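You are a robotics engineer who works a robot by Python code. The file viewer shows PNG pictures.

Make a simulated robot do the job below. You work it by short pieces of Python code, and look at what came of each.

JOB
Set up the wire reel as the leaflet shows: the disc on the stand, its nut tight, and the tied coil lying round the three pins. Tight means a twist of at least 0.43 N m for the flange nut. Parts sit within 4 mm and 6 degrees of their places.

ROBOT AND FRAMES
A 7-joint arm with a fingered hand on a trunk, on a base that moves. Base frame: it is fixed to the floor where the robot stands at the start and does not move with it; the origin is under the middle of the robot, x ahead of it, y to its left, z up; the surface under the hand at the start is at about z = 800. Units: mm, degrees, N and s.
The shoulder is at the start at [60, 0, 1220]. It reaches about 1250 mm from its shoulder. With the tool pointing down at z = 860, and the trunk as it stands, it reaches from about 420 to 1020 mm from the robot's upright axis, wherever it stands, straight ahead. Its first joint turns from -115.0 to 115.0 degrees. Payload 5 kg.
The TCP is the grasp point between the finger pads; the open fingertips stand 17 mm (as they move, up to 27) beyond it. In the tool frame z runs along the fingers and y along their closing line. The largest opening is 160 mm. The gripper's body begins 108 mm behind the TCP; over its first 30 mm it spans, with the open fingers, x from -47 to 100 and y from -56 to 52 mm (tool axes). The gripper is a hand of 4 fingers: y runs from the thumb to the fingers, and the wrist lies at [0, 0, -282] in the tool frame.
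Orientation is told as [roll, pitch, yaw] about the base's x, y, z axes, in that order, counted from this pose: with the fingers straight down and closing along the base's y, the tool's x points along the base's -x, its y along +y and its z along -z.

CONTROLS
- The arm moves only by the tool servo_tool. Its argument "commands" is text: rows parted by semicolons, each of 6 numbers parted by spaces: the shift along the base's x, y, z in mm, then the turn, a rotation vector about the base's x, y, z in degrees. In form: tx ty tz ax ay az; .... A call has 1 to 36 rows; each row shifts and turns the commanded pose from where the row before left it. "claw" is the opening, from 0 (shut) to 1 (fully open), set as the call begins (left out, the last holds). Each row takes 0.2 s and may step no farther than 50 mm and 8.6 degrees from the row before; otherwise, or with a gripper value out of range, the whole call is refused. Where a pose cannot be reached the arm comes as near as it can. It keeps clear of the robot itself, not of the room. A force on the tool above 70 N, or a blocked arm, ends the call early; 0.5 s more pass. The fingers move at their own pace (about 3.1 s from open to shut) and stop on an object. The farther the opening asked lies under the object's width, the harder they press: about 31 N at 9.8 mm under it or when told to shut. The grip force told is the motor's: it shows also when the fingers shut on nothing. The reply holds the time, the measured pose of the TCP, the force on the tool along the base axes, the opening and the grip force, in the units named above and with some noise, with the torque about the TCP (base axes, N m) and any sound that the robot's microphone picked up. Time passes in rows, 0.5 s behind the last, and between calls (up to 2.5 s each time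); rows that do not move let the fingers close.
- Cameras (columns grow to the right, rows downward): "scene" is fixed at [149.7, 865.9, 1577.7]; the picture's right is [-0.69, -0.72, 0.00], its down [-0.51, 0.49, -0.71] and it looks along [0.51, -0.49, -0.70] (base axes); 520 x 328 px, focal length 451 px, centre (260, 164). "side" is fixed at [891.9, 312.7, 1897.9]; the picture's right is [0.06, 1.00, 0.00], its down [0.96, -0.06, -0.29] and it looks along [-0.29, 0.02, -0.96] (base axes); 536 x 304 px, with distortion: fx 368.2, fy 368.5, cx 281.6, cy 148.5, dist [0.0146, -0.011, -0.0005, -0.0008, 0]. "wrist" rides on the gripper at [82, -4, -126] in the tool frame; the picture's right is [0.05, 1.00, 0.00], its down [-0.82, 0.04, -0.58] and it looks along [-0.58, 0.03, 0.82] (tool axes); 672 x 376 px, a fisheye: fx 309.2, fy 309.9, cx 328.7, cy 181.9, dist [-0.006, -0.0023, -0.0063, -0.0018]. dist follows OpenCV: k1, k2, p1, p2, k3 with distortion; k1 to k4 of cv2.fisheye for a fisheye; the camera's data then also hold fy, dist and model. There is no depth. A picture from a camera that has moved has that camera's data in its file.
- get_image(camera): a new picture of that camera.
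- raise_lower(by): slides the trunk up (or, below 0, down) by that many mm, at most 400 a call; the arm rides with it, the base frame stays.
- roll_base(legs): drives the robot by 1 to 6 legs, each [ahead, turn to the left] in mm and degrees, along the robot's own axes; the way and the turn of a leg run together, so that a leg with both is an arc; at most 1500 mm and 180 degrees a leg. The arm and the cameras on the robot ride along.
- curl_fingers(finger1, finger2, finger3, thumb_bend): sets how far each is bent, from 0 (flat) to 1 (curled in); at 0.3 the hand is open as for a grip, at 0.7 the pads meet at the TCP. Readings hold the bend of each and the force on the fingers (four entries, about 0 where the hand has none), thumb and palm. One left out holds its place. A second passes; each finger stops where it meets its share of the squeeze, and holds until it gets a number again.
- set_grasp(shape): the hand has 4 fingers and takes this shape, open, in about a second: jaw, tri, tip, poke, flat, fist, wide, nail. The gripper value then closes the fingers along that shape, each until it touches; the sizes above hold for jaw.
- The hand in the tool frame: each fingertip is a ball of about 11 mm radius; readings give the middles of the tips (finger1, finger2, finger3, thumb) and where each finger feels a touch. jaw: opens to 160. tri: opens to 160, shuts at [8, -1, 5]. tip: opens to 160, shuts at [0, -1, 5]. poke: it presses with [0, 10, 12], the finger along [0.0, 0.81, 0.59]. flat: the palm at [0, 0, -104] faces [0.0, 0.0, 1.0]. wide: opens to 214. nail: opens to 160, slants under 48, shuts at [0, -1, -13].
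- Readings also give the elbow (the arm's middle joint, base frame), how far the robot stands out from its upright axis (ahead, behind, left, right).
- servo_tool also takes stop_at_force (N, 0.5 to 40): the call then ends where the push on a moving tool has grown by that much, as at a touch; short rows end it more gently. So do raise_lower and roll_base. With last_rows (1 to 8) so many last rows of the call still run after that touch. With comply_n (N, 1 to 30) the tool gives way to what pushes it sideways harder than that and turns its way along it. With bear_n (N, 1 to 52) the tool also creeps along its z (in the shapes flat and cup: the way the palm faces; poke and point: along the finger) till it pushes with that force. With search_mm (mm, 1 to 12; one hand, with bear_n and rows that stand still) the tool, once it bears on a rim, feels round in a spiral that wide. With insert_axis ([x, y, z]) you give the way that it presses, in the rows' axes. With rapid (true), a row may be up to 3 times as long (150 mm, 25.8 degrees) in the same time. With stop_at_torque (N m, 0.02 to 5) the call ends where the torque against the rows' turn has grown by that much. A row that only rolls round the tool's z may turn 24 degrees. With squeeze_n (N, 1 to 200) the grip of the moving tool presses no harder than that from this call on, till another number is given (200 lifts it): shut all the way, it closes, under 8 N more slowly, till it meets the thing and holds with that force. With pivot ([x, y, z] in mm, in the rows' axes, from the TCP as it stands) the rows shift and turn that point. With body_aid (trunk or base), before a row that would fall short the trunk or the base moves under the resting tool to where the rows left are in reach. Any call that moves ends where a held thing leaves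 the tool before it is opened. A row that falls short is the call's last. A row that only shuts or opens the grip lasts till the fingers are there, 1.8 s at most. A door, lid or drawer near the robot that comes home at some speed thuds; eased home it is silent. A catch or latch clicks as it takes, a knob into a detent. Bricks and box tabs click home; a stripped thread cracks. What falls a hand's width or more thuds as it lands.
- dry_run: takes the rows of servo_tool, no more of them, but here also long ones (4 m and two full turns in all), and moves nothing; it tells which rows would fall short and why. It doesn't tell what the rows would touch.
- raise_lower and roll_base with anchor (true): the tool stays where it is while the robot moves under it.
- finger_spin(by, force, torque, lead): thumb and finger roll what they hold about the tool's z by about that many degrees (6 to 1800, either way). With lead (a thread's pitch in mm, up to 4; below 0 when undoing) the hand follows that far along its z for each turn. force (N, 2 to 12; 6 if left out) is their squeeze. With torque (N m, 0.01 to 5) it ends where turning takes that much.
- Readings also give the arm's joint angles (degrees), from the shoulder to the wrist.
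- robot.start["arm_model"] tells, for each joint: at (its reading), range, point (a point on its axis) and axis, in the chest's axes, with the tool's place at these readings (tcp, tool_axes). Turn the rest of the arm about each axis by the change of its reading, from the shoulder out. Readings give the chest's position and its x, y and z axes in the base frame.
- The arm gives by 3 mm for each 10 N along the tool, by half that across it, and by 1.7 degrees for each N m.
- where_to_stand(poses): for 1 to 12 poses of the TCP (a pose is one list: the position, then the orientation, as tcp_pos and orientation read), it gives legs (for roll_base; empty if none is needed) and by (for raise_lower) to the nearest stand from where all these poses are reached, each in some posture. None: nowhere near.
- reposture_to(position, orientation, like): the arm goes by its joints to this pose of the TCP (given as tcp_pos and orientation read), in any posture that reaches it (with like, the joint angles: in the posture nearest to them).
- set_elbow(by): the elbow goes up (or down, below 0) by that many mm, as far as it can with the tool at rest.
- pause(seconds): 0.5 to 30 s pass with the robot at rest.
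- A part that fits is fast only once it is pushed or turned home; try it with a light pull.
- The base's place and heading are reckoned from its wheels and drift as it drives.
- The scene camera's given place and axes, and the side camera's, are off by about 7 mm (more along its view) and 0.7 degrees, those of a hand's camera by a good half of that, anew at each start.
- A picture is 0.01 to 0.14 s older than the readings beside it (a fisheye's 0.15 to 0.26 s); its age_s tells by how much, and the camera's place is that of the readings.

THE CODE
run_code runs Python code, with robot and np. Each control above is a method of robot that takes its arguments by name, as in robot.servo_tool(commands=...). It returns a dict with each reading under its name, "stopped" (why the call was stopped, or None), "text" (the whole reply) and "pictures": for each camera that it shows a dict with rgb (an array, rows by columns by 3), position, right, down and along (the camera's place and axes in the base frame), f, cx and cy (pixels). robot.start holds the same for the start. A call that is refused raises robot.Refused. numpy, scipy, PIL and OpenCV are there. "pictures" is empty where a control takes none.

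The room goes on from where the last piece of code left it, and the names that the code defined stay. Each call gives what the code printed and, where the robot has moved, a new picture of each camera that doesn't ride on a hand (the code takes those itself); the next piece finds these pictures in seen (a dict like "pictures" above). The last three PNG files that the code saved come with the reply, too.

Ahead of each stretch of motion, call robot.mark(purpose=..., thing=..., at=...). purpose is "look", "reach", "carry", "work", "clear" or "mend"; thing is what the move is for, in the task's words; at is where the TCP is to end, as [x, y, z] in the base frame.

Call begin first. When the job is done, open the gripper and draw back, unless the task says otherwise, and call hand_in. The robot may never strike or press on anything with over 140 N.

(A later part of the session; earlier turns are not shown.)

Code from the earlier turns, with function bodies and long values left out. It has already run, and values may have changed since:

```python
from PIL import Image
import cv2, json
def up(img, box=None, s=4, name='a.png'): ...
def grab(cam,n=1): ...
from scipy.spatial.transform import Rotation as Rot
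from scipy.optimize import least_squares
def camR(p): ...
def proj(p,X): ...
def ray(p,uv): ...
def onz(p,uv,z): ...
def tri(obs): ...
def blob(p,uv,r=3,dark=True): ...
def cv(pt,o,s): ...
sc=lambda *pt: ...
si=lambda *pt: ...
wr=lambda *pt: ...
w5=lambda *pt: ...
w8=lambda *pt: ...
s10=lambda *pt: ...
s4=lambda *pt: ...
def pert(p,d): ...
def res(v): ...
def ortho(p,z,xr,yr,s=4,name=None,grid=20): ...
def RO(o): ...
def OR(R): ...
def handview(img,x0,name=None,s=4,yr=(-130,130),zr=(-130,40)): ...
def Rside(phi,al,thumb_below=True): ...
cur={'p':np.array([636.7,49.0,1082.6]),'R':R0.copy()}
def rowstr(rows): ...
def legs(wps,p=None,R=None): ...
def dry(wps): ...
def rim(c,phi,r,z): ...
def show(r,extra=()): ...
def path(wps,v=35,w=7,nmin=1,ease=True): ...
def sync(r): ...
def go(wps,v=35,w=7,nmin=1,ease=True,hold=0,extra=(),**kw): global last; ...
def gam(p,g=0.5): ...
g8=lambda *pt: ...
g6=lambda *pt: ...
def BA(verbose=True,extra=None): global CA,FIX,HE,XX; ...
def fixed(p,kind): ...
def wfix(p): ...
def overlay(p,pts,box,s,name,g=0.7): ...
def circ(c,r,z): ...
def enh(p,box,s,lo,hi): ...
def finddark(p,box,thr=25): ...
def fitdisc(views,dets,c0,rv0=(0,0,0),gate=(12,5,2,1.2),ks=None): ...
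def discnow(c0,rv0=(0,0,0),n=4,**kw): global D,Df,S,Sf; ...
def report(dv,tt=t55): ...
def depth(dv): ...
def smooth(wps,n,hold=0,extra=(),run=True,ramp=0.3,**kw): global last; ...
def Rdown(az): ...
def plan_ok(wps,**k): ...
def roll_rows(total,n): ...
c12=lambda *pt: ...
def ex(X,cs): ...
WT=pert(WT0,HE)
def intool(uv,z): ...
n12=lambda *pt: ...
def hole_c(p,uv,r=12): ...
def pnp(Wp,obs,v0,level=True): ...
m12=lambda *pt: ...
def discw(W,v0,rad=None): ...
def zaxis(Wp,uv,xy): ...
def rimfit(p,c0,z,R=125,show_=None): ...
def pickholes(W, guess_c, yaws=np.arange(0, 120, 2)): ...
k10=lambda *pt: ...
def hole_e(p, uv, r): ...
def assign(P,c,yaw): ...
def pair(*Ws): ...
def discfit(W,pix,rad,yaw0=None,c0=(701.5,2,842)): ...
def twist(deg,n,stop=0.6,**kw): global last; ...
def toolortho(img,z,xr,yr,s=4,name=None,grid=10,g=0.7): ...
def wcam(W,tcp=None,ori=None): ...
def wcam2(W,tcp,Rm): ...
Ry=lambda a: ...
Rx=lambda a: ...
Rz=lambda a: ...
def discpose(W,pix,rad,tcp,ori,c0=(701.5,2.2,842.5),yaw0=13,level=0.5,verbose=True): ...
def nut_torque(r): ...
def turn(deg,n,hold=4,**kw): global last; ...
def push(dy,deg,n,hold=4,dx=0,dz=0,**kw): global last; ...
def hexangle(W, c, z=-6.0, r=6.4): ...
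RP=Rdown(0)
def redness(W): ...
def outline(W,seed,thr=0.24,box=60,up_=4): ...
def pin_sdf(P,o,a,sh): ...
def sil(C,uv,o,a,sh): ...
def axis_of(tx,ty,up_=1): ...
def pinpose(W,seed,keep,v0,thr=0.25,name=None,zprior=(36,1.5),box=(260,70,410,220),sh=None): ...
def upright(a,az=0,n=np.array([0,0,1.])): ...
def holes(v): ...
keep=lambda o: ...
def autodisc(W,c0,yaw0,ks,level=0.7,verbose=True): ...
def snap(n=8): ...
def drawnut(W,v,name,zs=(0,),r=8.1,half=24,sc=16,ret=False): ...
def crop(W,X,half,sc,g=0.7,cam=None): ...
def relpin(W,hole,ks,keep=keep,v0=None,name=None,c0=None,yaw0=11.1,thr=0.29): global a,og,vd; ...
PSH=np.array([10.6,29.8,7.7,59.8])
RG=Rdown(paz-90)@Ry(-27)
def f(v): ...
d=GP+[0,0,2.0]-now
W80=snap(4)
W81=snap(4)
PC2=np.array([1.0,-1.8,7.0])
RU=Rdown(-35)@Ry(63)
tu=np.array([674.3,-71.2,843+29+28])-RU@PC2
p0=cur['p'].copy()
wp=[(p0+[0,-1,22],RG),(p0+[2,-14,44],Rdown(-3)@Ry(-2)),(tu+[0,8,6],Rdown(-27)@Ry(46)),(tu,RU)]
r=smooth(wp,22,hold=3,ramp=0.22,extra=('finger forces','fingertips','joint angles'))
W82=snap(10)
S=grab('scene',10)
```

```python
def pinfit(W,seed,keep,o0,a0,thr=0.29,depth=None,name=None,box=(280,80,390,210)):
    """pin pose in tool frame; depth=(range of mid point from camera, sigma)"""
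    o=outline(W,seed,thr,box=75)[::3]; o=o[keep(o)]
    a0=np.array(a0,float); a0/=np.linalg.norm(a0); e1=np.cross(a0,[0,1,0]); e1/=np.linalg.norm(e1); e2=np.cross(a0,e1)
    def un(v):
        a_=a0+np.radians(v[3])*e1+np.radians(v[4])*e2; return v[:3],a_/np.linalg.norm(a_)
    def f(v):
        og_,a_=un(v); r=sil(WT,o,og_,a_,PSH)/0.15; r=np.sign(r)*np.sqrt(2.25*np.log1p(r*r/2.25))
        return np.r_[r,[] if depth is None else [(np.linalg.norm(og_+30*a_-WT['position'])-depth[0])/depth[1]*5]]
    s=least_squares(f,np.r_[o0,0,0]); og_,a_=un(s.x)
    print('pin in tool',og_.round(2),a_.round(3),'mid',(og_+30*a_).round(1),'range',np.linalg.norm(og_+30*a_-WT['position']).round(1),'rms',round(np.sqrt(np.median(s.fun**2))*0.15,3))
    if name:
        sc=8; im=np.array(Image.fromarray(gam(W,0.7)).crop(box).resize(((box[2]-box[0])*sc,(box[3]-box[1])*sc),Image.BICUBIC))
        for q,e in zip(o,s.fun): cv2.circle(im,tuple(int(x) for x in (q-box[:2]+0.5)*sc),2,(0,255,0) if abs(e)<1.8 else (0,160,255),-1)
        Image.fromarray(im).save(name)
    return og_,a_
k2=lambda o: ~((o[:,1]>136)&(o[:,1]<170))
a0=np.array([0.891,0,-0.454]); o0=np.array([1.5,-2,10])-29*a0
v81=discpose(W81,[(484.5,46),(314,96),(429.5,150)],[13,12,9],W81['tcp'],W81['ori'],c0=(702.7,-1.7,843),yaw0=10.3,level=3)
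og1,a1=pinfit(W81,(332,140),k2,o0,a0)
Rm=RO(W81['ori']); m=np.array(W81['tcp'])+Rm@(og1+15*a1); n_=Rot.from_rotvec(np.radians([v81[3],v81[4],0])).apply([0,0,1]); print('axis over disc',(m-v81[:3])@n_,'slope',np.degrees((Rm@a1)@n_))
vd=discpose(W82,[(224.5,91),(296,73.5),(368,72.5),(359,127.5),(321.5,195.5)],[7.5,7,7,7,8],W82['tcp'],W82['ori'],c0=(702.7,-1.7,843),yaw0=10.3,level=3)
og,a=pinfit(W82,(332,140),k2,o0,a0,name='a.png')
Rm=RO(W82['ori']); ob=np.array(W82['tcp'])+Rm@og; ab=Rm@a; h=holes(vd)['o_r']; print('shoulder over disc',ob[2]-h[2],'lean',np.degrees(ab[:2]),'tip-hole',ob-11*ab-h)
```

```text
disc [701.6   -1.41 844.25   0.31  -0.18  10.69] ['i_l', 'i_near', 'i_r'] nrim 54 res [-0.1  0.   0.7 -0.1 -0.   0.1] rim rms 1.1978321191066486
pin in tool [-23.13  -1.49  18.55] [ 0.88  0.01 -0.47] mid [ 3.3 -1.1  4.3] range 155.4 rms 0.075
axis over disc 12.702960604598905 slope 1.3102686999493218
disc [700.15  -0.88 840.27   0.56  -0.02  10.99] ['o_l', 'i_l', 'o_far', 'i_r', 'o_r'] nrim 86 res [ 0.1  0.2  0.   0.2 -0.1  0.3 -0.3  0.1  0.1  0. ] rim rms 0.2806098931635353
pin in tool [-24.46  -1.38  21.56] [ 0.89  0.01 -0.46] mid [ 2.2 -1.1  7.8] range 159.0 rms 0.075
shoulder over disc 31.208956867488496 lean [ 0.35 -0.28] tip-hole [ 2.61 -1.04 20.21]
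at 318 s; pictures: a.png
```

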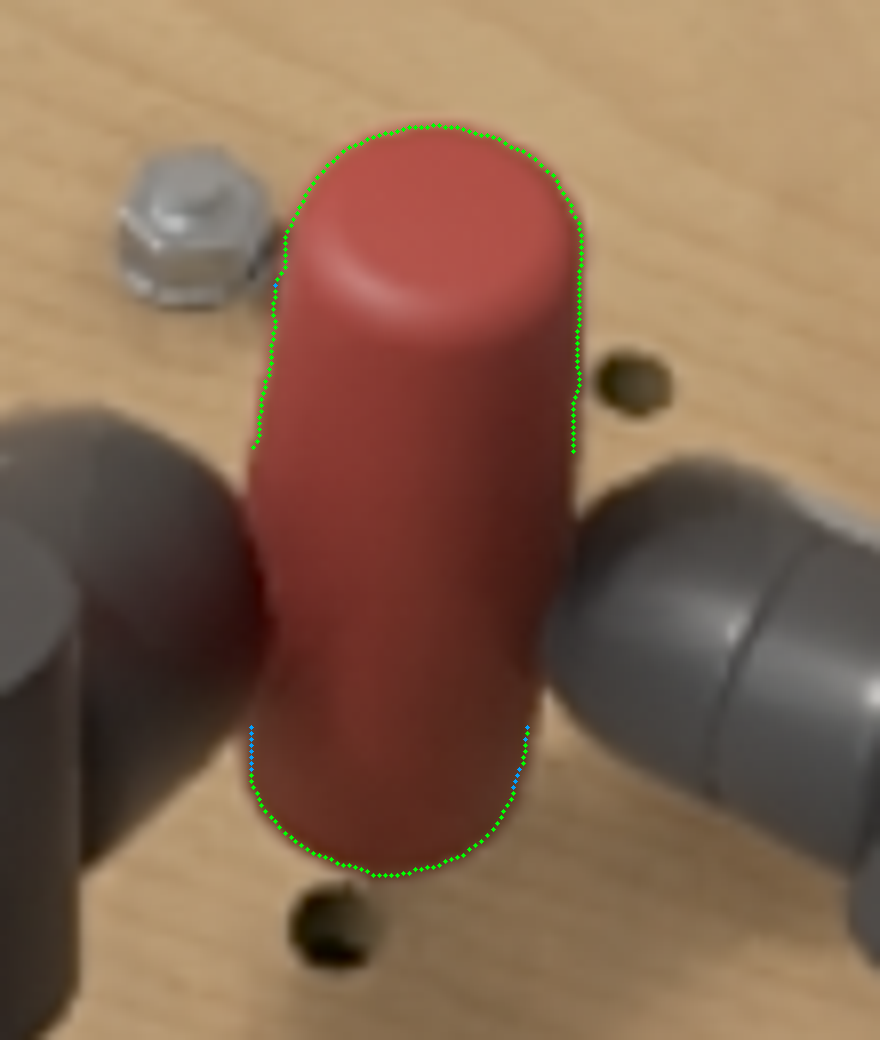

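```python
def relcheck(W,hole,ks,depth,keep,seed=(332,140),yaw0=10.8,name=None,thr=0.29):
    global vd,og,a
    vd=autodisc(W,vd[:3],yaw0,ks,level=3)
    og,a=pinfit(W,seed,keep,og,a,depth=depth,name=name,thr=thr)
    Rm=RO(W['ori']); ob=np.array(W['tcp'])+Rm@og; ab=Rm@a; h=holes(vd)[hole]
    print('shoulder over disc',round(ob[2]-h[2],1),'lean',np.degrees(ab[:2]).round(1),'tip-hole',(ob-11*ab-h).round(2)); return ob-11*ab-h
r=go([(cur['p']+[-2.6,1.0,-15.5],RU)],v=4,hold=3,extra=('finger forces',))
W83=snap(10); up(gam(W83,0.8),None,2,'a.png')
e=relcheck(W83,'o_r',['o_l','i_l','o_far'],(159,1.0),k2)
```

```text
{'stopped': None, 'time_s': 319.4, 'tcp_pos': [669.3, -79.3, 885.6], 'orientation': [0.2, 62.8, -124.4], 'ft_force': [0.7, 0.7, -0.1], 'ft_torque': [0.0, -0.01, 0.02], 'finger_gap': 16.1, 'grasp_force': 4.5, 'finger forces': [0.0, 3.9, 0.1, 0.0, 3.7, 0.1]}
   mean force : [-0.08, 0.11, -0.57]
   touch : [None, [0.3, 8.6, 7.9], None, [1.6, -12.4, 8.4]]
   joints allow a turn about the tool's z of : [250.0, -210.0]
  cmd [669.34 -76.71 886.79] [   0.   63. -125.]
disc [699.16  -2.06 839.35   0.69  -0.09  10.96] ['o_l', 'i_l', 'o_far'] nrim 86 res [ 0.1  0.4  0.1  0.3 -0.1  0.3] rim rms 0.6655564314828001
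pin in tool [-24.77  -1.29  21.38] [ 0.89  0.01 -0.45] mid [ 2.1 -1.   8. ] range 159.2 rms 0.076
shoulder over disc 15.3 lean [0.6 0.3] tip-hole [ 0.8  -0.78  4.32]
at 319 s; pictures: scene, side, a.png
```

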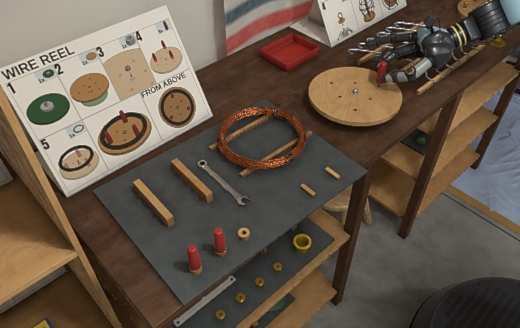

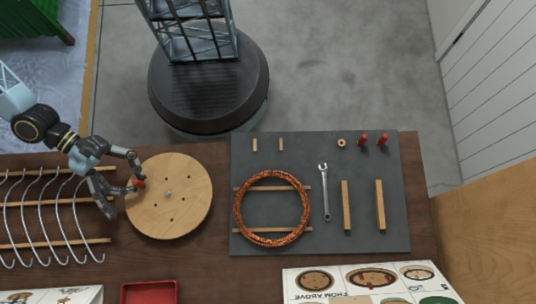

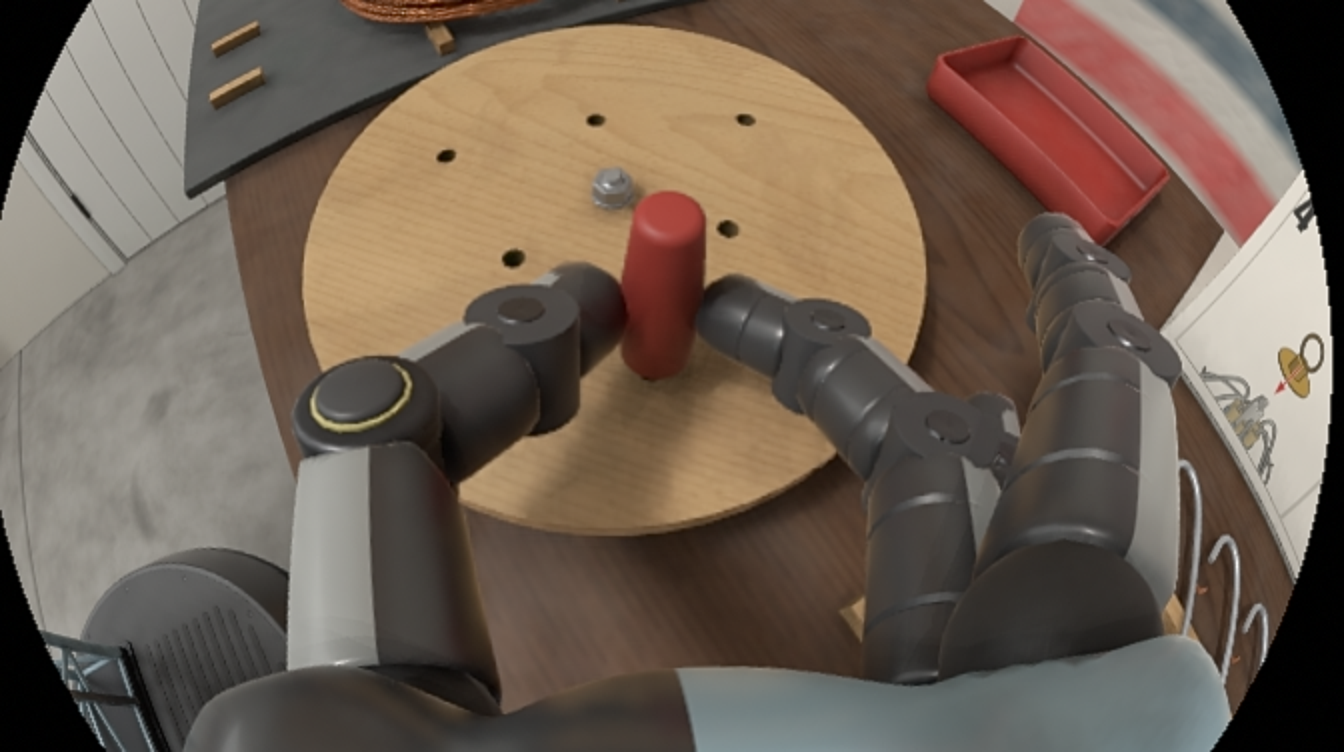

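```python
e=relcheck(W83,'o_r',['o_l','i_l','o_far','i_near','i_r'],(159,1.0),k2)
rows=[np.r_[-e[0],-e[1],-0.8,0,0,0],np.r_[0,0,-0.8,0,0,0]]+[np.r_[0,0,-1.7,0,0,0]]*10+[np.zeros(6)]*2
r=robot.servo_tool(commands=rowstr(rows),stop_at_force=2.0); last=r; sync(r); show(r,('finger forces','mean force'))
W84=snap(8); up(gam(W84,0.8),None,2,'a.png')
e=relcheck(W84,'o_r',['o_l','i_l','o_far','i_near','i_r'],(159,1.0),k2)
```

```text
disc [699.26  -1.86 839.48   0.55  -0.04  10.94] ['o_l', 'i_l', 'o_far', 'i_near', 'i_r'] nrim 88 res [ 0.2  0.2  0.1  0.2 -0.2  0.1  0.1  0.2 -0.2  0.3] rim rms 0.46598345636519367
pin in tool [-24.77  -1.29  21.38] [ 0.89  0.01 -0.45] mid [ 2.1 -1.   8. ] range 159.2 rms 0.076
shoulder over disc 15.0 lean [0.6 0.3] tip-hole [ 0.72 -0.98  4.  ]
{'stopped': "stopped in row 12: the force on the tool changed by as much as was asked; the commanded pose now lies on the row's line, as far along as the tool got", 'time_s': 322.3, 'tcp_pos': [667.0, -77.4, 871.5], 'orientation': [0.2, 62.8, -124.4], 'ft_force': [0.5, -0.8, 1.0], 'ft_torque': [-0.02, 0.02, -0.01], 'finger_gap': 16.3, 'grasp_force': 5.0, 'finger forces': [0.0, 4.8, 0.0, 0.1, 4.4, 0.1], 'mean force': None}
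   touch : [None, [1.4, 9.1, 7.7], None, [3.0, -11.7, 7.3]]
   joints allow a turn about the tool's z of : [250.0, -210.0]
   stopped in row 12 : the force on the tool changed by as much as was asked; the commanded pose now lies on the row's line, as far along as the tool got
disc [699.    -1.49 840.28   0.5    0.04  10.44] ['o_l', 'i_l', 'o_far', 'i_near', 'i_r'] nrim 82 res [ 0.2  0.1  0.2  0.1 -0.2  0.1  0.2  0.1 -0.2  0.1] rim rms 0.42762145527106077
pin in tool [-24.8   -1.24  21.28] [ 0.9   0.01 -0.44] mid [ 2.1 -1.   8. ] range 159.2 rms 0.073
shoulder over disc 0.0 lean [0.9 0.5] tip-hole [ -0.77   0.14 -10.98]
at 322 s; pictures: scene, side, a.png
```

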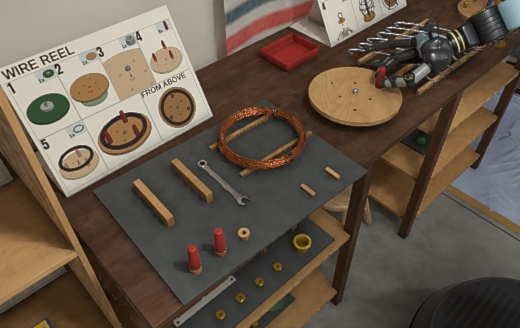

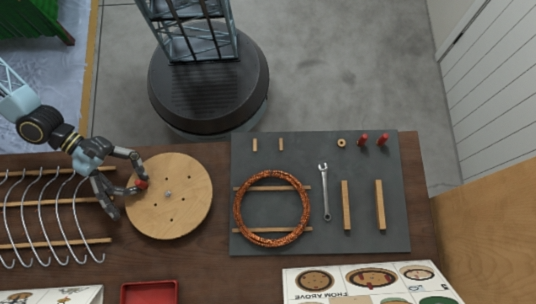

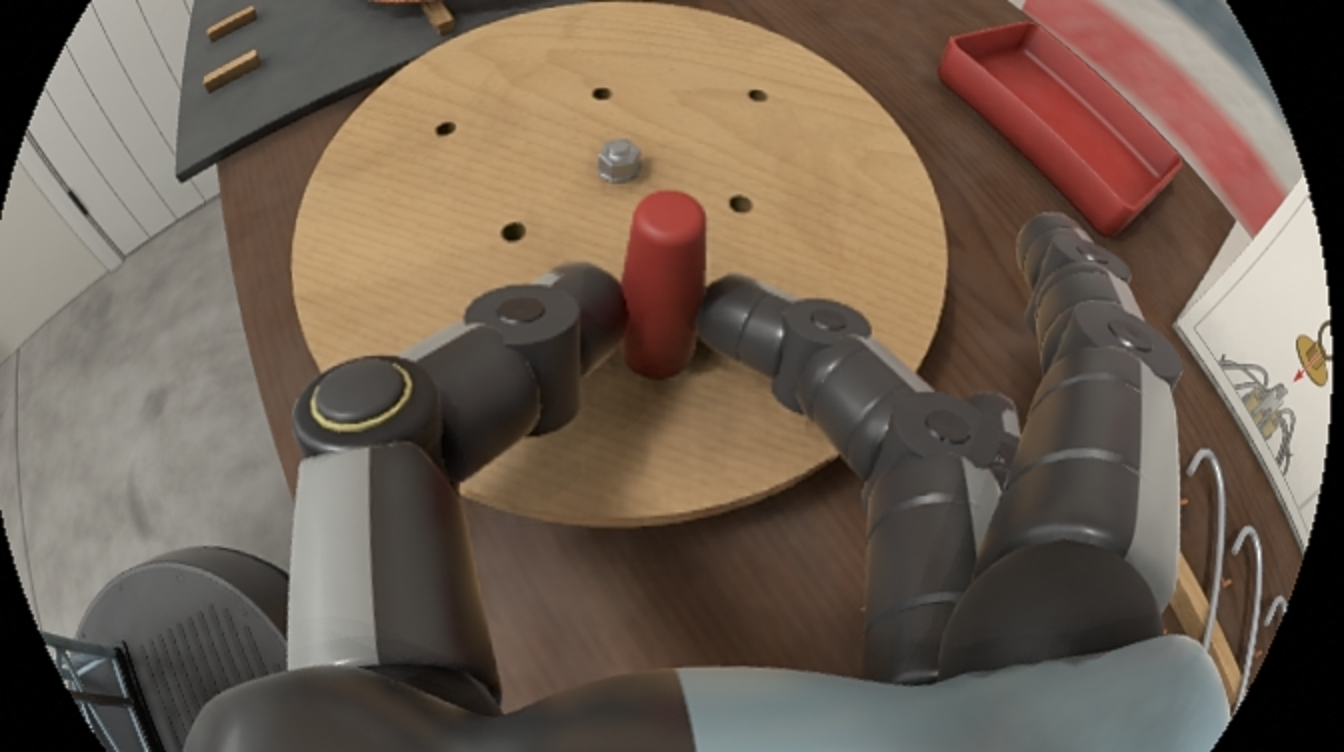

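```python
robot.mark(purpose="clear",thing="first red pin",at=[655,-90,940])
r=robot.servo_tool(commands=rowstr([np.zeros(6)]*3),claw=42/160,squeeze_n=200); last=r; show(r,('finger forces','fingertips'))
W85=snap(4); up(gam(W85,0.8),None,2,'a.png')
```

```text
{'stopped': None, 'time_s': 324.1, 'tcp_pos': [669.0, -76.7, 869.9], 'orientation': [0.2, 62.8, -124.4], 'ft_force': [0.2, 0.0, 0.7], 'ft_torque': [0.03, 0.0, 0.02], 'finger_gap': 40.7, 'grasp_force': 0.0, 'finger forces': [0.1, 0.1, 0.0, 0.0, 0.0, 0.0], 'fingertips': [[30.5, 123.9, -13.8], [-0.3, 31.8, 7.3], [-29.6, 122.0, -12.6], [-0.2, -33.9, 4.3]]}
   mean force : [-0.01, -0.27, 0.24]
   joints allow a turn about the tool's z of : [250.0, -210.0]
at 324 s; pictures: scene, side, a.png
```

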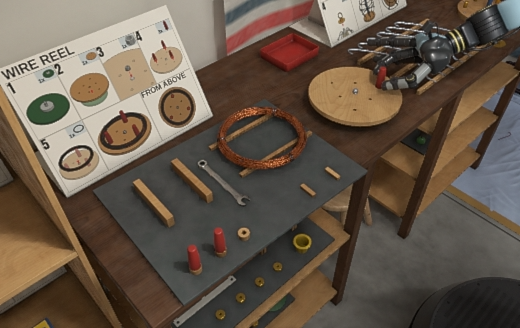

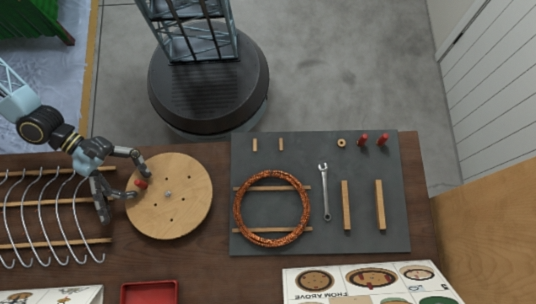

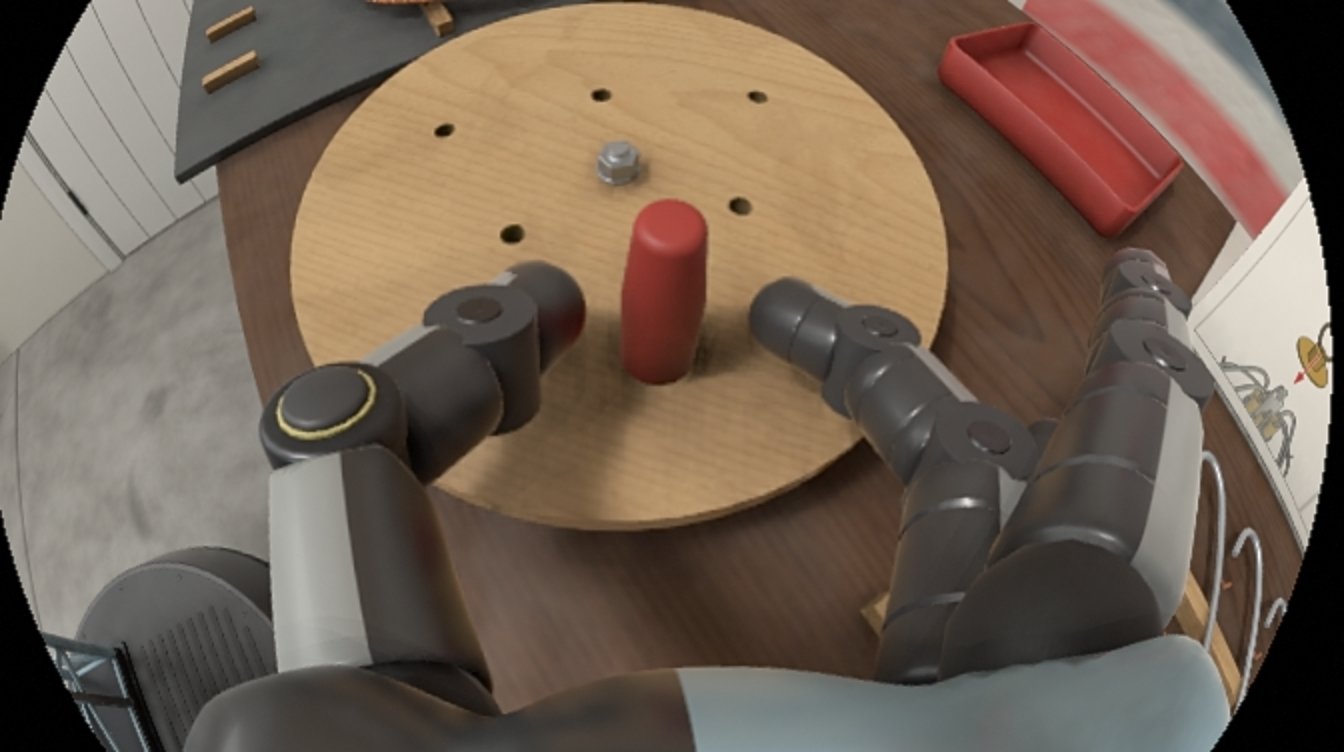

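```python
sync(last); p0=cur['p'].copy(); Rc=cur['R'].copy()
wp=[(p0+[-3,-4,48],Rc),((660,-55,958),Rdown(-30)@Ry(52)),((625,180,965),Rdown(-15)@Ry(24)),((585,520,940),Rdown(-1)@Ry(1)),((579.8,576.9,912),RP)]
smooth(wp,28,run=False,hold=3,ramp=0.25)
robot.mark(purpose="reach",thing="second red pin",at=[579.8,577,861])
r=smooth(wp,28,hold=3,ramp=0.25,extra=('fingertips','joint angles'))
W86=snap(8); up(gam(W86,0.8),None,2,'a.png')
def standpin(W,guess):
    Cw=wcam2(W,W['tcp'],RO(W['ori'])); seed=proj(Cw,[guess[0],guess[1],865])[0]; foot=proj(Cw,[guess[0],guess[1],825])[0]
    o=outline(W,seed,0.25)[::3]; o=o[o[:,1]>foot[1]+7]
    s=least_squares(lambda v: sil(Cw,o,np.r_[v,825.2],np.array([0,0,1.]),np.array([10.29,29.35,7.58,60.08]))/0.15,guess,loss='cauchy',f_scale=1.5)
    print('pin at',s.x.round(2),'rms',round(np.sqrt(np.median(s.fun**2))*0.15,3),len(o)); return s.x
pm=standpin(W86,[579,576.5])
```

```text
max step (np.float64(37.32452690508282), np.float64(5.713848164304576)) every row is in reach
{'stopped': None, 'time_s': 330.4, 'tcp_pos': [579.0, 579.4, 912.7], 'orientation': [-0.2, 0.2, -90.0], 'ft_force': [-0.4, -0.1, 0.4], 'ft_torque': [-0.03, -0.03, -0.03], 'finger_gap': 40.7, 'grasp_force': 0.0, 'fingertips': [[30.0, 124.9, -15.6], [-0.3, 31.8, 7.3], [-30.4, 121.9, -12.9], [-0.2, -33.9, 4.3]], 'joint angles': [-41.0, 52.6, 10.9, 83.0, -11.7, 45.4, 55.9]}
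   mean force : [-0.02, -0.41, -0.11]
   joints allow a turn about the tool's z of : [160.0, -260.0]
  cmd [579.8 576.9 912. ] [  0.   0. -90.]
pin at [577.77 577.69] rms 0.09 117
at 330 s; pictures: scene, side, a.png
```

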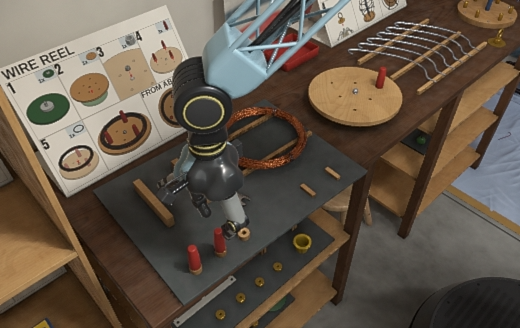

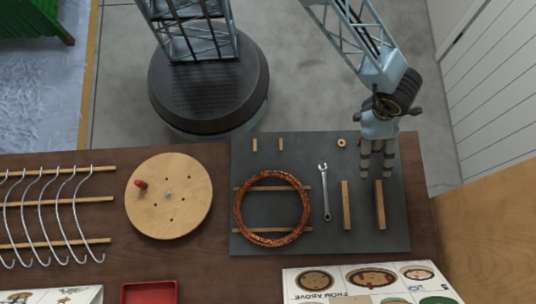

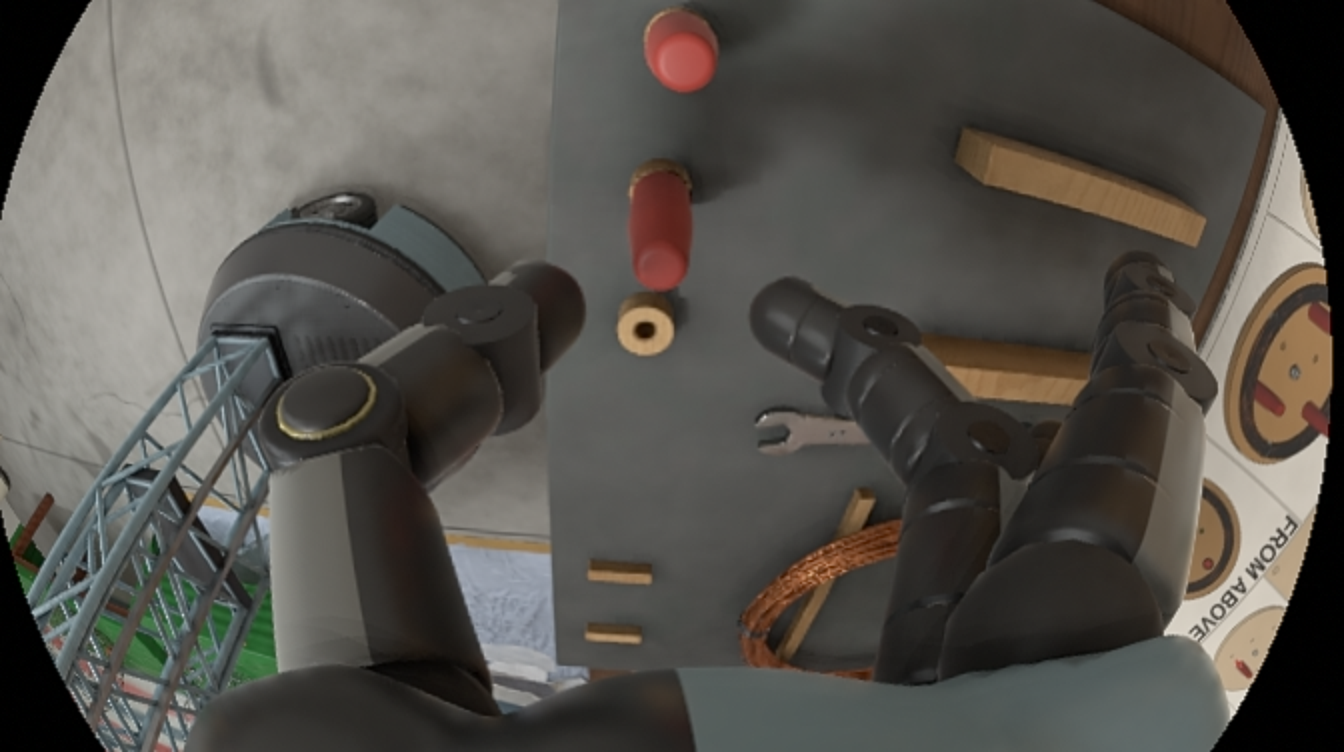

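```python
r=go([(np.array([579.7,576.2,861.0]),RP)],v=12,hold=2,claw=32/160,extra=('fingertips','finger forces'))
W87=snap(6); up(gam(W87,0.7),(200,40,470,260),4,'a.png')
pm=standpin(W87,pm); print(RO(W87['ori']).T@(np.r_[pm,856]-W87['tcp']))
```

```text
{'stopped': None, 'time_s': 332.4, 'tcp_pos': [576.5, 575.9, 862.1], 'orientation': [-0.2, 0.2, -90.0], 'ft_force': [-0.4, -0.2, -0.4], 'ft_torque': [0.0, 0.0, -0.02], 'finger_gap': 31.8, 'grasp_force': 0.1, 'fingertips': [[29.9, 124.8, -14.7], [0.3, 26.2, 6.2], [-29.8, 125.8, -14.4], [-0.3, -27.6, 4.5]], 'finger forces': [0.1, 0.0, 0.1, 0.0, 0.0, 0.1]}
   mean force : [0.02, 0.05, -0.26]
   joints allow a turn about the tool's z of : [160.0, -260.0]
  cmd [579.7 576.2 861. ] [  0.   0. -90.]
pin at [576.55 576.13] rms 0.064 199
[0.21 0.07 6.1 ]
at 332 s; pictures: scene, side, a.png
```

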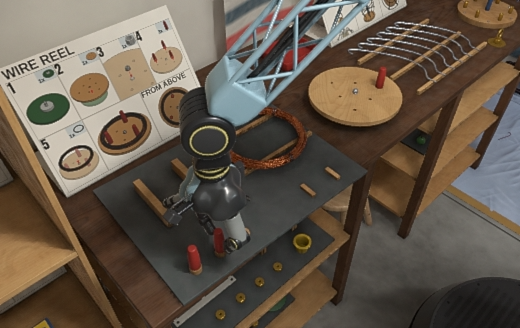

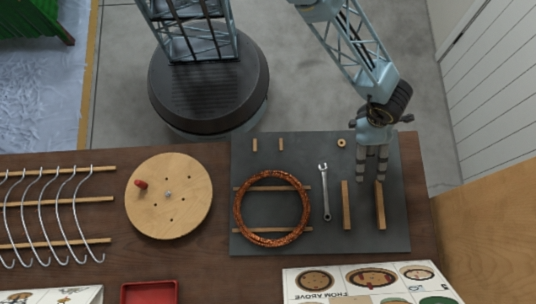

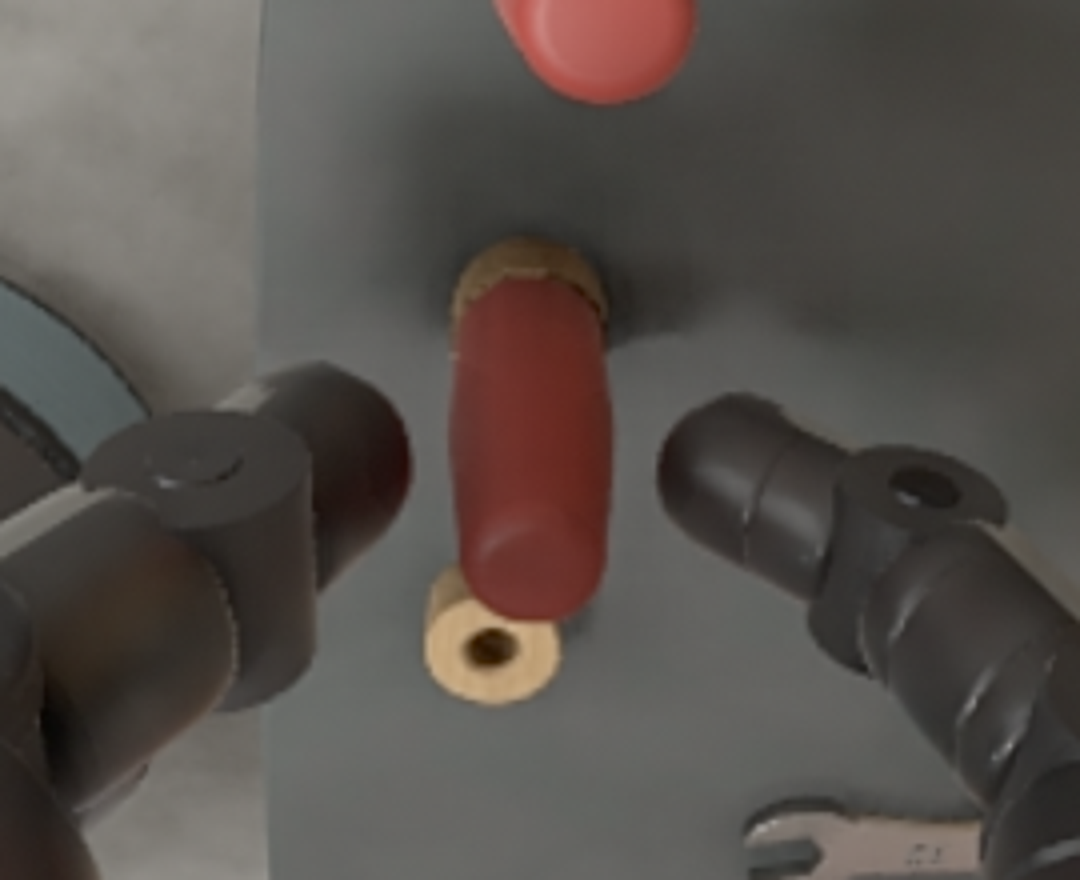

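```python
r=robot.servo_tool(commands=rowstr([np.zeros(6)]*4),claw=0,squeeze_n=10); last=r; show(r,('finger forces','fingertips'))
assert r['finger forces'][1]>2 and r['finger forces'][4]>2
robot.mark(purpose="carry",thing="second red pin",at=[656,56,880])
p0=cur['p'].copy()
hov=np.array([656.5,54.5,910.0])
wp=[(p0+[0,0,22],RP),(p0+[3,-14,52],RP),((610,380,928),RP),((650,100,926),RP),(hov,RP)]
smooth(wp,24,run=False,hold=3)
r=smooth(wp,24,hold=3,extra=('finger forces','fingertips'))
W88=snap(10); up(gam(W88,0.8),None,2,'a.png')
```

```text
{'stopped': None, 'time_s': 334.5, 'tcp_pos': [576.4, 575.9, 861.9], 'orientation': [-0.3, 0.2, -90.0], 'ft_force': [-0.1, 0.0, 0.0], 'ft_torque': [-0.01, 0.01, 0.0], 'finger_gap': 18.5, 'grasp_force': 10.0, 'finger forces': [0.1, 8.0, 0.0, 0.1, 8.1, 0.1], 'fingertips': [[30.6, 101.2, 2.0], [0.3, 19.4, 5.8], [-30.7, 100.6, 2.3], [0.2, -20.1, 3.2]]}
   mean force : [0.04, 0.05, 0.12]
   touch : [None, [2.2, 10.9, 5.8], None, [1.0, -9.5, 5.9]]
   joints allow a turn about the tool's z of : [160.0, -260.0]
max step (np.float64(34.79917044133344), np.float64(1.90833280887811e-14)) every row is in reach
{'stopped': None, 'time_s': 340.1, 'tcp_pos': [656.7, 54.6, 912.1], 'orientation': [-0.1, 0.0, -90.1], 'ft_force': [-0.4, -0.1, -0.7], 'ft_torque': [0.01, 0.0, 0.0], 'finger_gap': 18.6, 'grasp_force': 9.8, 'finger forces': [0.1, 7.9, 0.1, 0.0, 8.2, 0.1], 'fingertips': [[30.3, 94.7, 4.9], [0.3, 19.4, 5.8], [-30.3, 95.1, 4.2], [0.2, -20.1, 3.2]]}
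   mean force : [-0.12, -0.16, -0.53]
   touch : [None, [2.1, 10.9, 5.7], None, [0.8, -10.0, 5.0]]
   joints allow a turn about the tool's z of : [220.0, -230.0]
  cmd [656.5  54.5 910. ] [  0.   0. -90.]
at 340 s; pictures: scene, side, a.png
```

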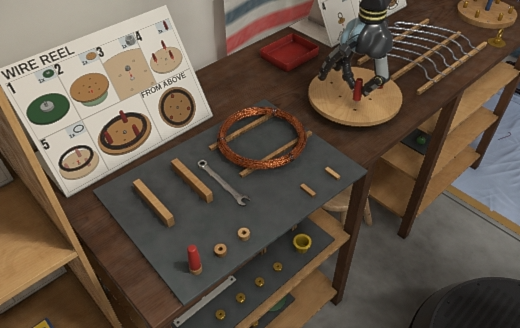

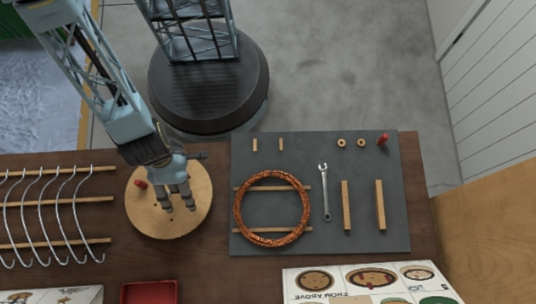

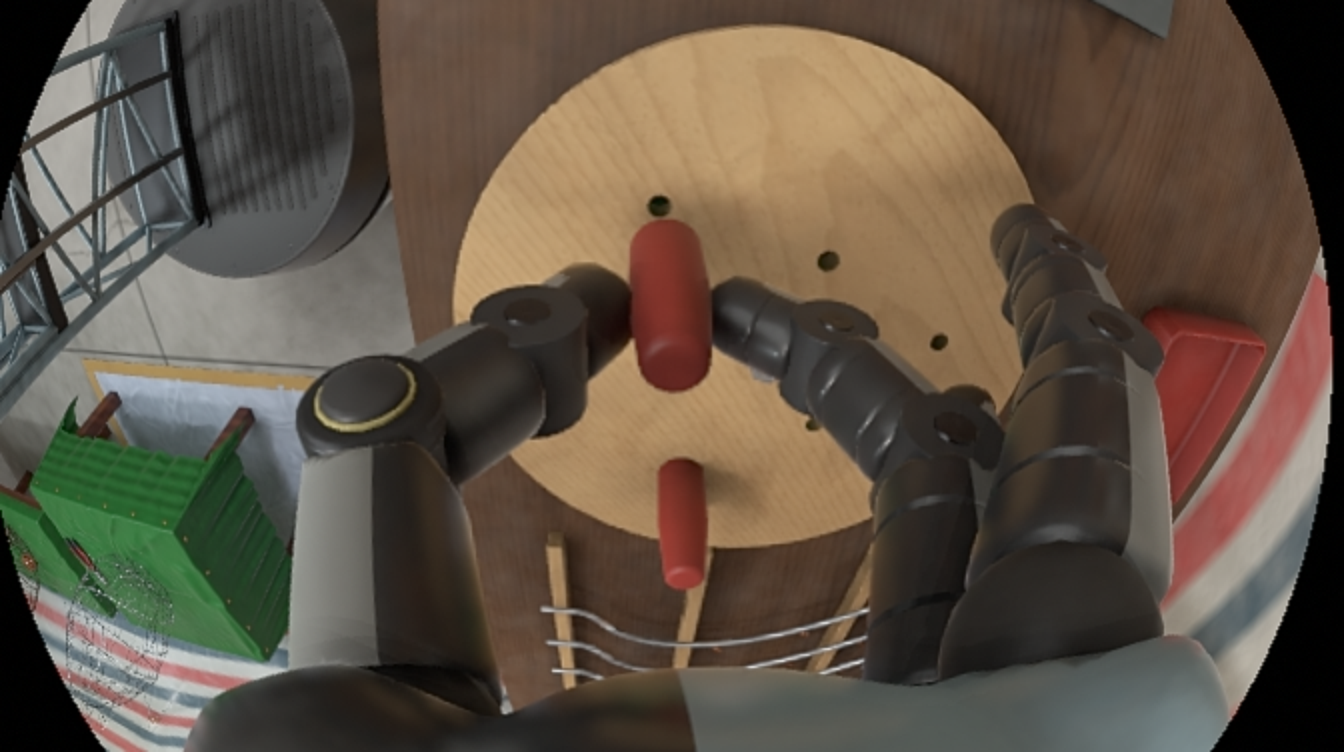

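```python
vd=discpose(W88,[(329.5,102.5),(414,130),(469.5,170.5)],[8,9,8],W88['tcp'],W88['ori'],c0=(702,-1,843),yaw0=10.5,level=1)
og=np.array([0.2,0.3,36.9]); a=np.array([0,0,-1.0]); k3=lambda o: ~((o[:,1]>132)&(o[:,1]<172))
e=relcheck(W88,'o_l',['o_l','i_l','o_far'],(159.2,0.4),k3,seed=(335,150),name='b.png')
```

```text
disc [700.48  -3.1  842.16   0.24   0.16   9.95] ['o_l', 'i_l', 'o_far'] nrim 72 res [ 0.3  0.1 -0.2 -0.1 -0.3 -0.1] rim rms 0.8894875742222619
disc [700.47  -3.1  842.17   0.24   0.19   9.94] ['o_l', 'i_l', 'o_far'] nrim 73 res [ 0.3  0.1 -0.2 -0.1 -0.3 -0.1] rim rms 0.7647140824005787
pin in tool [-0.42  0.18 36.87] [ 0.01  0.03 -1.  ] mid [0.  1.  6.9] range 159.3 rms 0.084
shoulder over disc 32.7 lean [1.6 0.9] tip-hole [ 1.44 -2.21 21.67]
at 340 s; pictures: b.png
```

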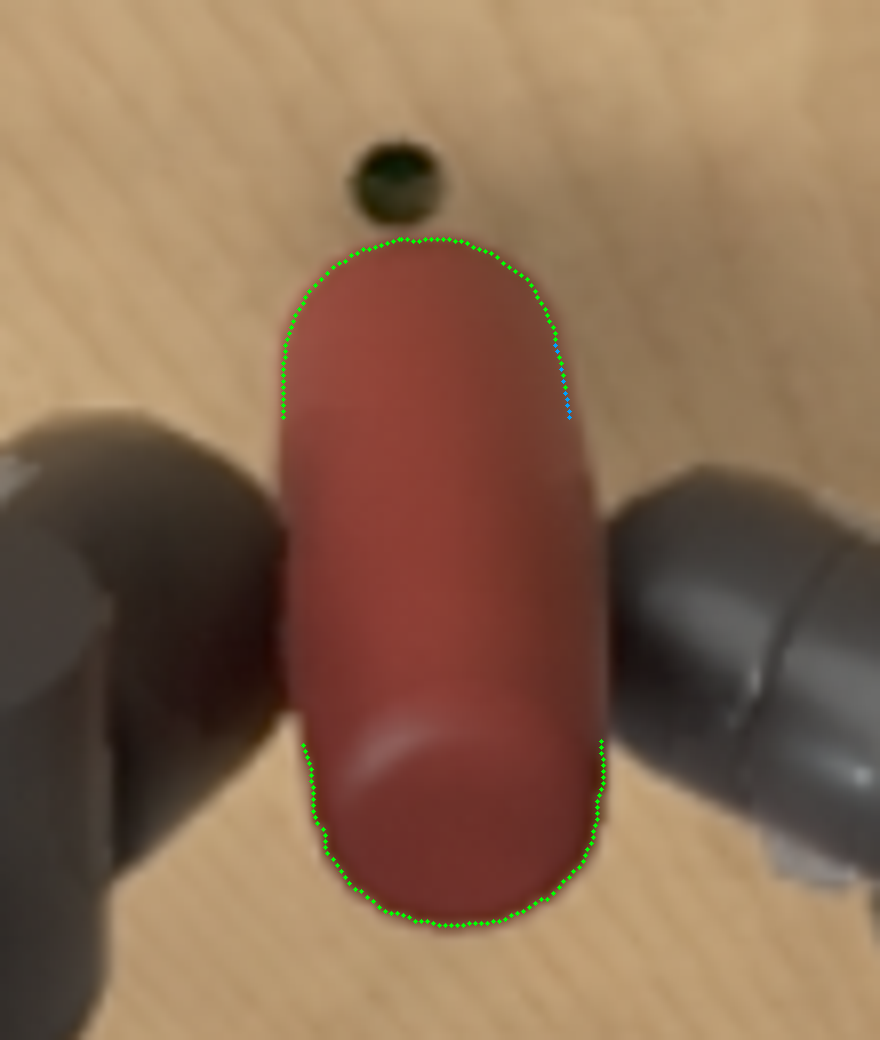

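```python
def approach(W,e,dz,aim=(-0.5,0.0),v=4,level=True):
    Rm=RO(W['ori']); ab=Rm@a; ax_=np.cross(ab,[0,0,1.]); dR=Rot.from_rotvec(ax_ if level else np.zeros(3)).as_matrix()
    tipv=Rm@(og-11*a); d=np.r_[aim[0]-e[0],aim[1]-e[1],dz]+tipv-dR@tipv
    return go([(cur['p']+d,dR@cur['R'])],v=v,hold=2,extra=('finger forces',))
r=approach(W88,e,-17.5)
W89=snap(10)
e=relcheck(W89,'o_l',['i_l','o_far'],(159.2,0.4),lambda o:k3(o)&~((o[:,1]<113)&(abs(o[:,0]-330)<8)),seed=(335,150),yaw0=9.95,name='b.png')
```

```text
{'stopped': None, 'time_s': 342.0, 'tcp_pos': [651.8, 56.6, 893.4], 'orientation': [1.3, 0.9, -89.9], 'ft_force': [-0.9, 0.5, -0.2], 'ft_torque': [0.0, -0.01, 0.0], 'finger_gap': 18.6, 'grasp_force': 10.1, 'finger forces': [0.0, 8.0, 0.0, 0.0, 8.1, 0.1]}
   mean force : [-0.3, -0.13, -0.57]
   touch : [None, [1.1, 11.3, 6.1], None, [1.3, -9.8, 4.8]]
   joints allow a turn about the tool's z of : [220.0, -230.0]
  cmd [653.2   55.99 892.49] [  1.62   0.86 -89.99]
disc [700.81  -2.09 842.45  -0.02   0.25   9.88] ['i_l', 'o_far'] nrim 72 res [ 0.  -0.1 -0.4 -0. ] rim rms 0.7030754355093802
pin in tool [-0.51  0.01 36.83] [ 0.02  0.03 -1.  ] mid [-0.   0.9  6.9] range 159.3 rms 0.096
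shoulder over disc 14.0 lean [0.4 0.1] tip-hole [-2.9  -0.62  2.96]
at 342 s; pictures: scene, side, b.png
```

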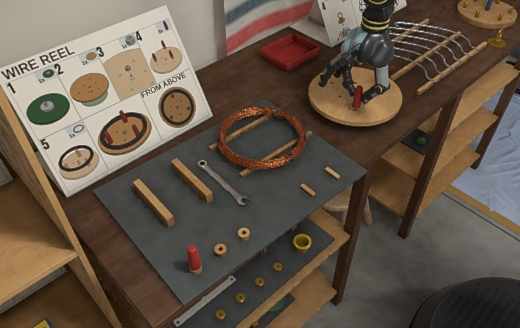

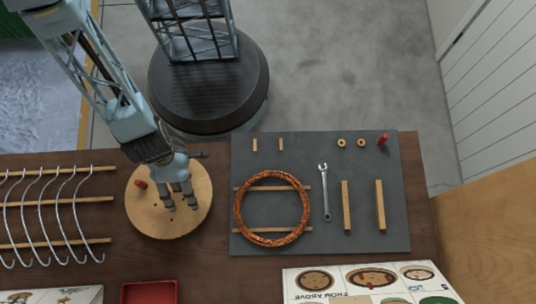

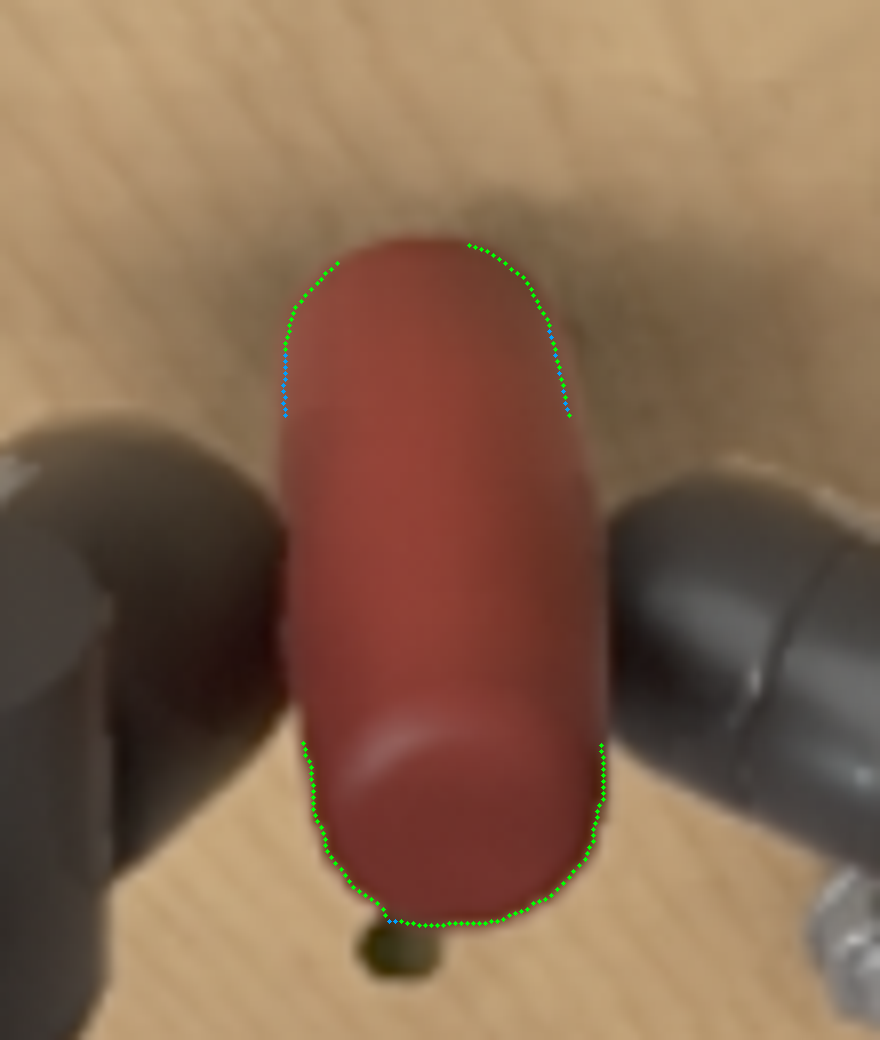

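```python
r=go([(cur['p']+[2.4,0.6,-0.6],cur['R'])],v=2,ease=False,hold=2,extra=('finger forces',))
W90=snap(10)
k4=lambda o:k3(o)&~((o[:,1]>190)&(o[:,0]<337))
e=relcheck(W90,'o_l',['i_l','o_far'],(159.2,0.4),k4,seed=(335,150),yaw0=9.9)
```

```text
{'stopped': None, 'time_s': 342.9, 'tcp_pos': [654.3, 57.1, 894.1], 'orientation': [1.3, 0.9, -89.9], 'ft_force': [-0.2, 0.0, 0.1], 'ft_torque': [0.03, 0.02, -0.01], 'finger_gap': 18.6, 'grasp_force': 10.4, 'finger forces': [0.1, 7.8, 0.0, 0.0, 8.1, 0.1]}
   mean force : [0.27, 0.18, -0.43]
   touch : [None, [0.5, 11.3, 5.7], None, [0.4, -9.9, 4.5]]
   joints allow a turn about the tool's z of : [220.0, -230.0]
  cmd [655.6   56.59 891.89] [  1.62   0.86 -89.99]
disc [701.07  -2.73 842.99  -0.05   0.2    9.89] ['i_l', 'o_far'] nrim 72 res [-0.  -0.  -0.4 -0. ] rim rms 0.28754450422863914
pin in tool [-0.41  0.02 36.87] [ 0.02  0.03 -1.  ] mid [0.1 0.9 6.9] range 159.3 rms 0.079
shoulder over disc 14.1 lean [ 0.4 -0. ] tip-hole [-0.63  0.64  3.14]
at 343 s; pictures: scene, side
```

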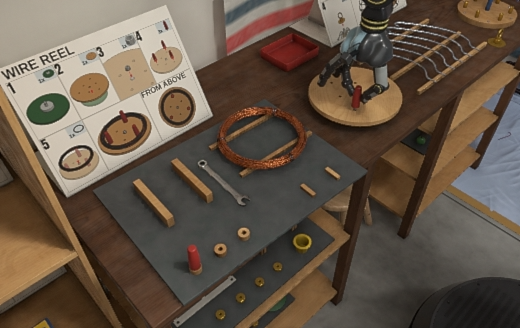

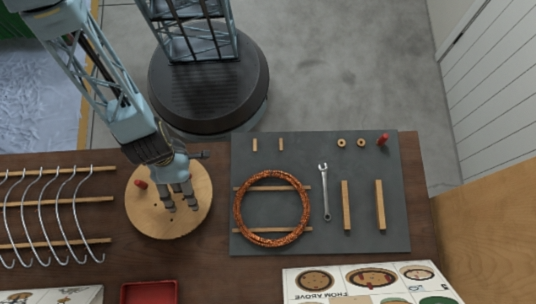

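```python
robot.mark(purpose="work",thing="second red pin (push it into its hole)",at=[654,56,879])
rows=[np.r_[0.3,-0.6,-1.0,0,0,0]]+[np.r_[0,0,-1.8,0,0,0]]*12+[np.zeros(6)]*2
r=robot.servo_tool(commands=rowstr(rows),stop_at_force=3.0); last=r; sync(r); show(r,('finger forces','mean force'))
W91=snap(8); up(gam(W91,0.8),None,2,'a.png')
e=relcheck(W91,'o_l',['i_l','o_far'],(159.2,0.4),k4,seed=(335,150),yaw0=9.9)
```

```text
{'stopped': "stopped in row 11: the force on the tool changed by as much as was asked; the commanded pose now lies on the row's line, as far along as the tool got", 'time_s': 345.6, 'tcp_pos': [656.1, 56.0, 880.0], 'orientation': [1.3, 1.0, -89.9], 'ft_force': [-0.7, 0.1, 0.8], 'ft_torque': [0.0, -0.01, -0.02], 'finger_gap': 18.5, 'grasp_force': 9.8, 'finger forces': [0.0, 8.2, 0.0, 0.0, 8.7, 0.0], 'mean force': None}
   touch : [None, [1.1, 11.1, 4.9], None, [1.3, -10.2, 4.7]]
   joints allow a turn about the tool's z of : [220.0, -230.0]
   stopped in row 11 : the force on the tool changed by as much as was asked; the commanded pose now lies on the row's line, as far along as the tool got
disc [701.37  -3.47 841.55  -0.14   0.37  10.4 ] ['i_l', 'o_far'] nrim 71 res [-3.4  0.1 -0.8 -0. ] rim rms 0.2776015082002867
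pin in tool [-0.2   0.07 36.86] [ 0.01  0.03 -1.  ] mid [0.  0.9 6.9] range 159.3 rms 0.094
shoulder over disc 1.5 lean [ 0.3 -0.5] tip-hole [ 1.46  1.08 -9.55]
at 346 s; pictures: scene, side, a.png
```

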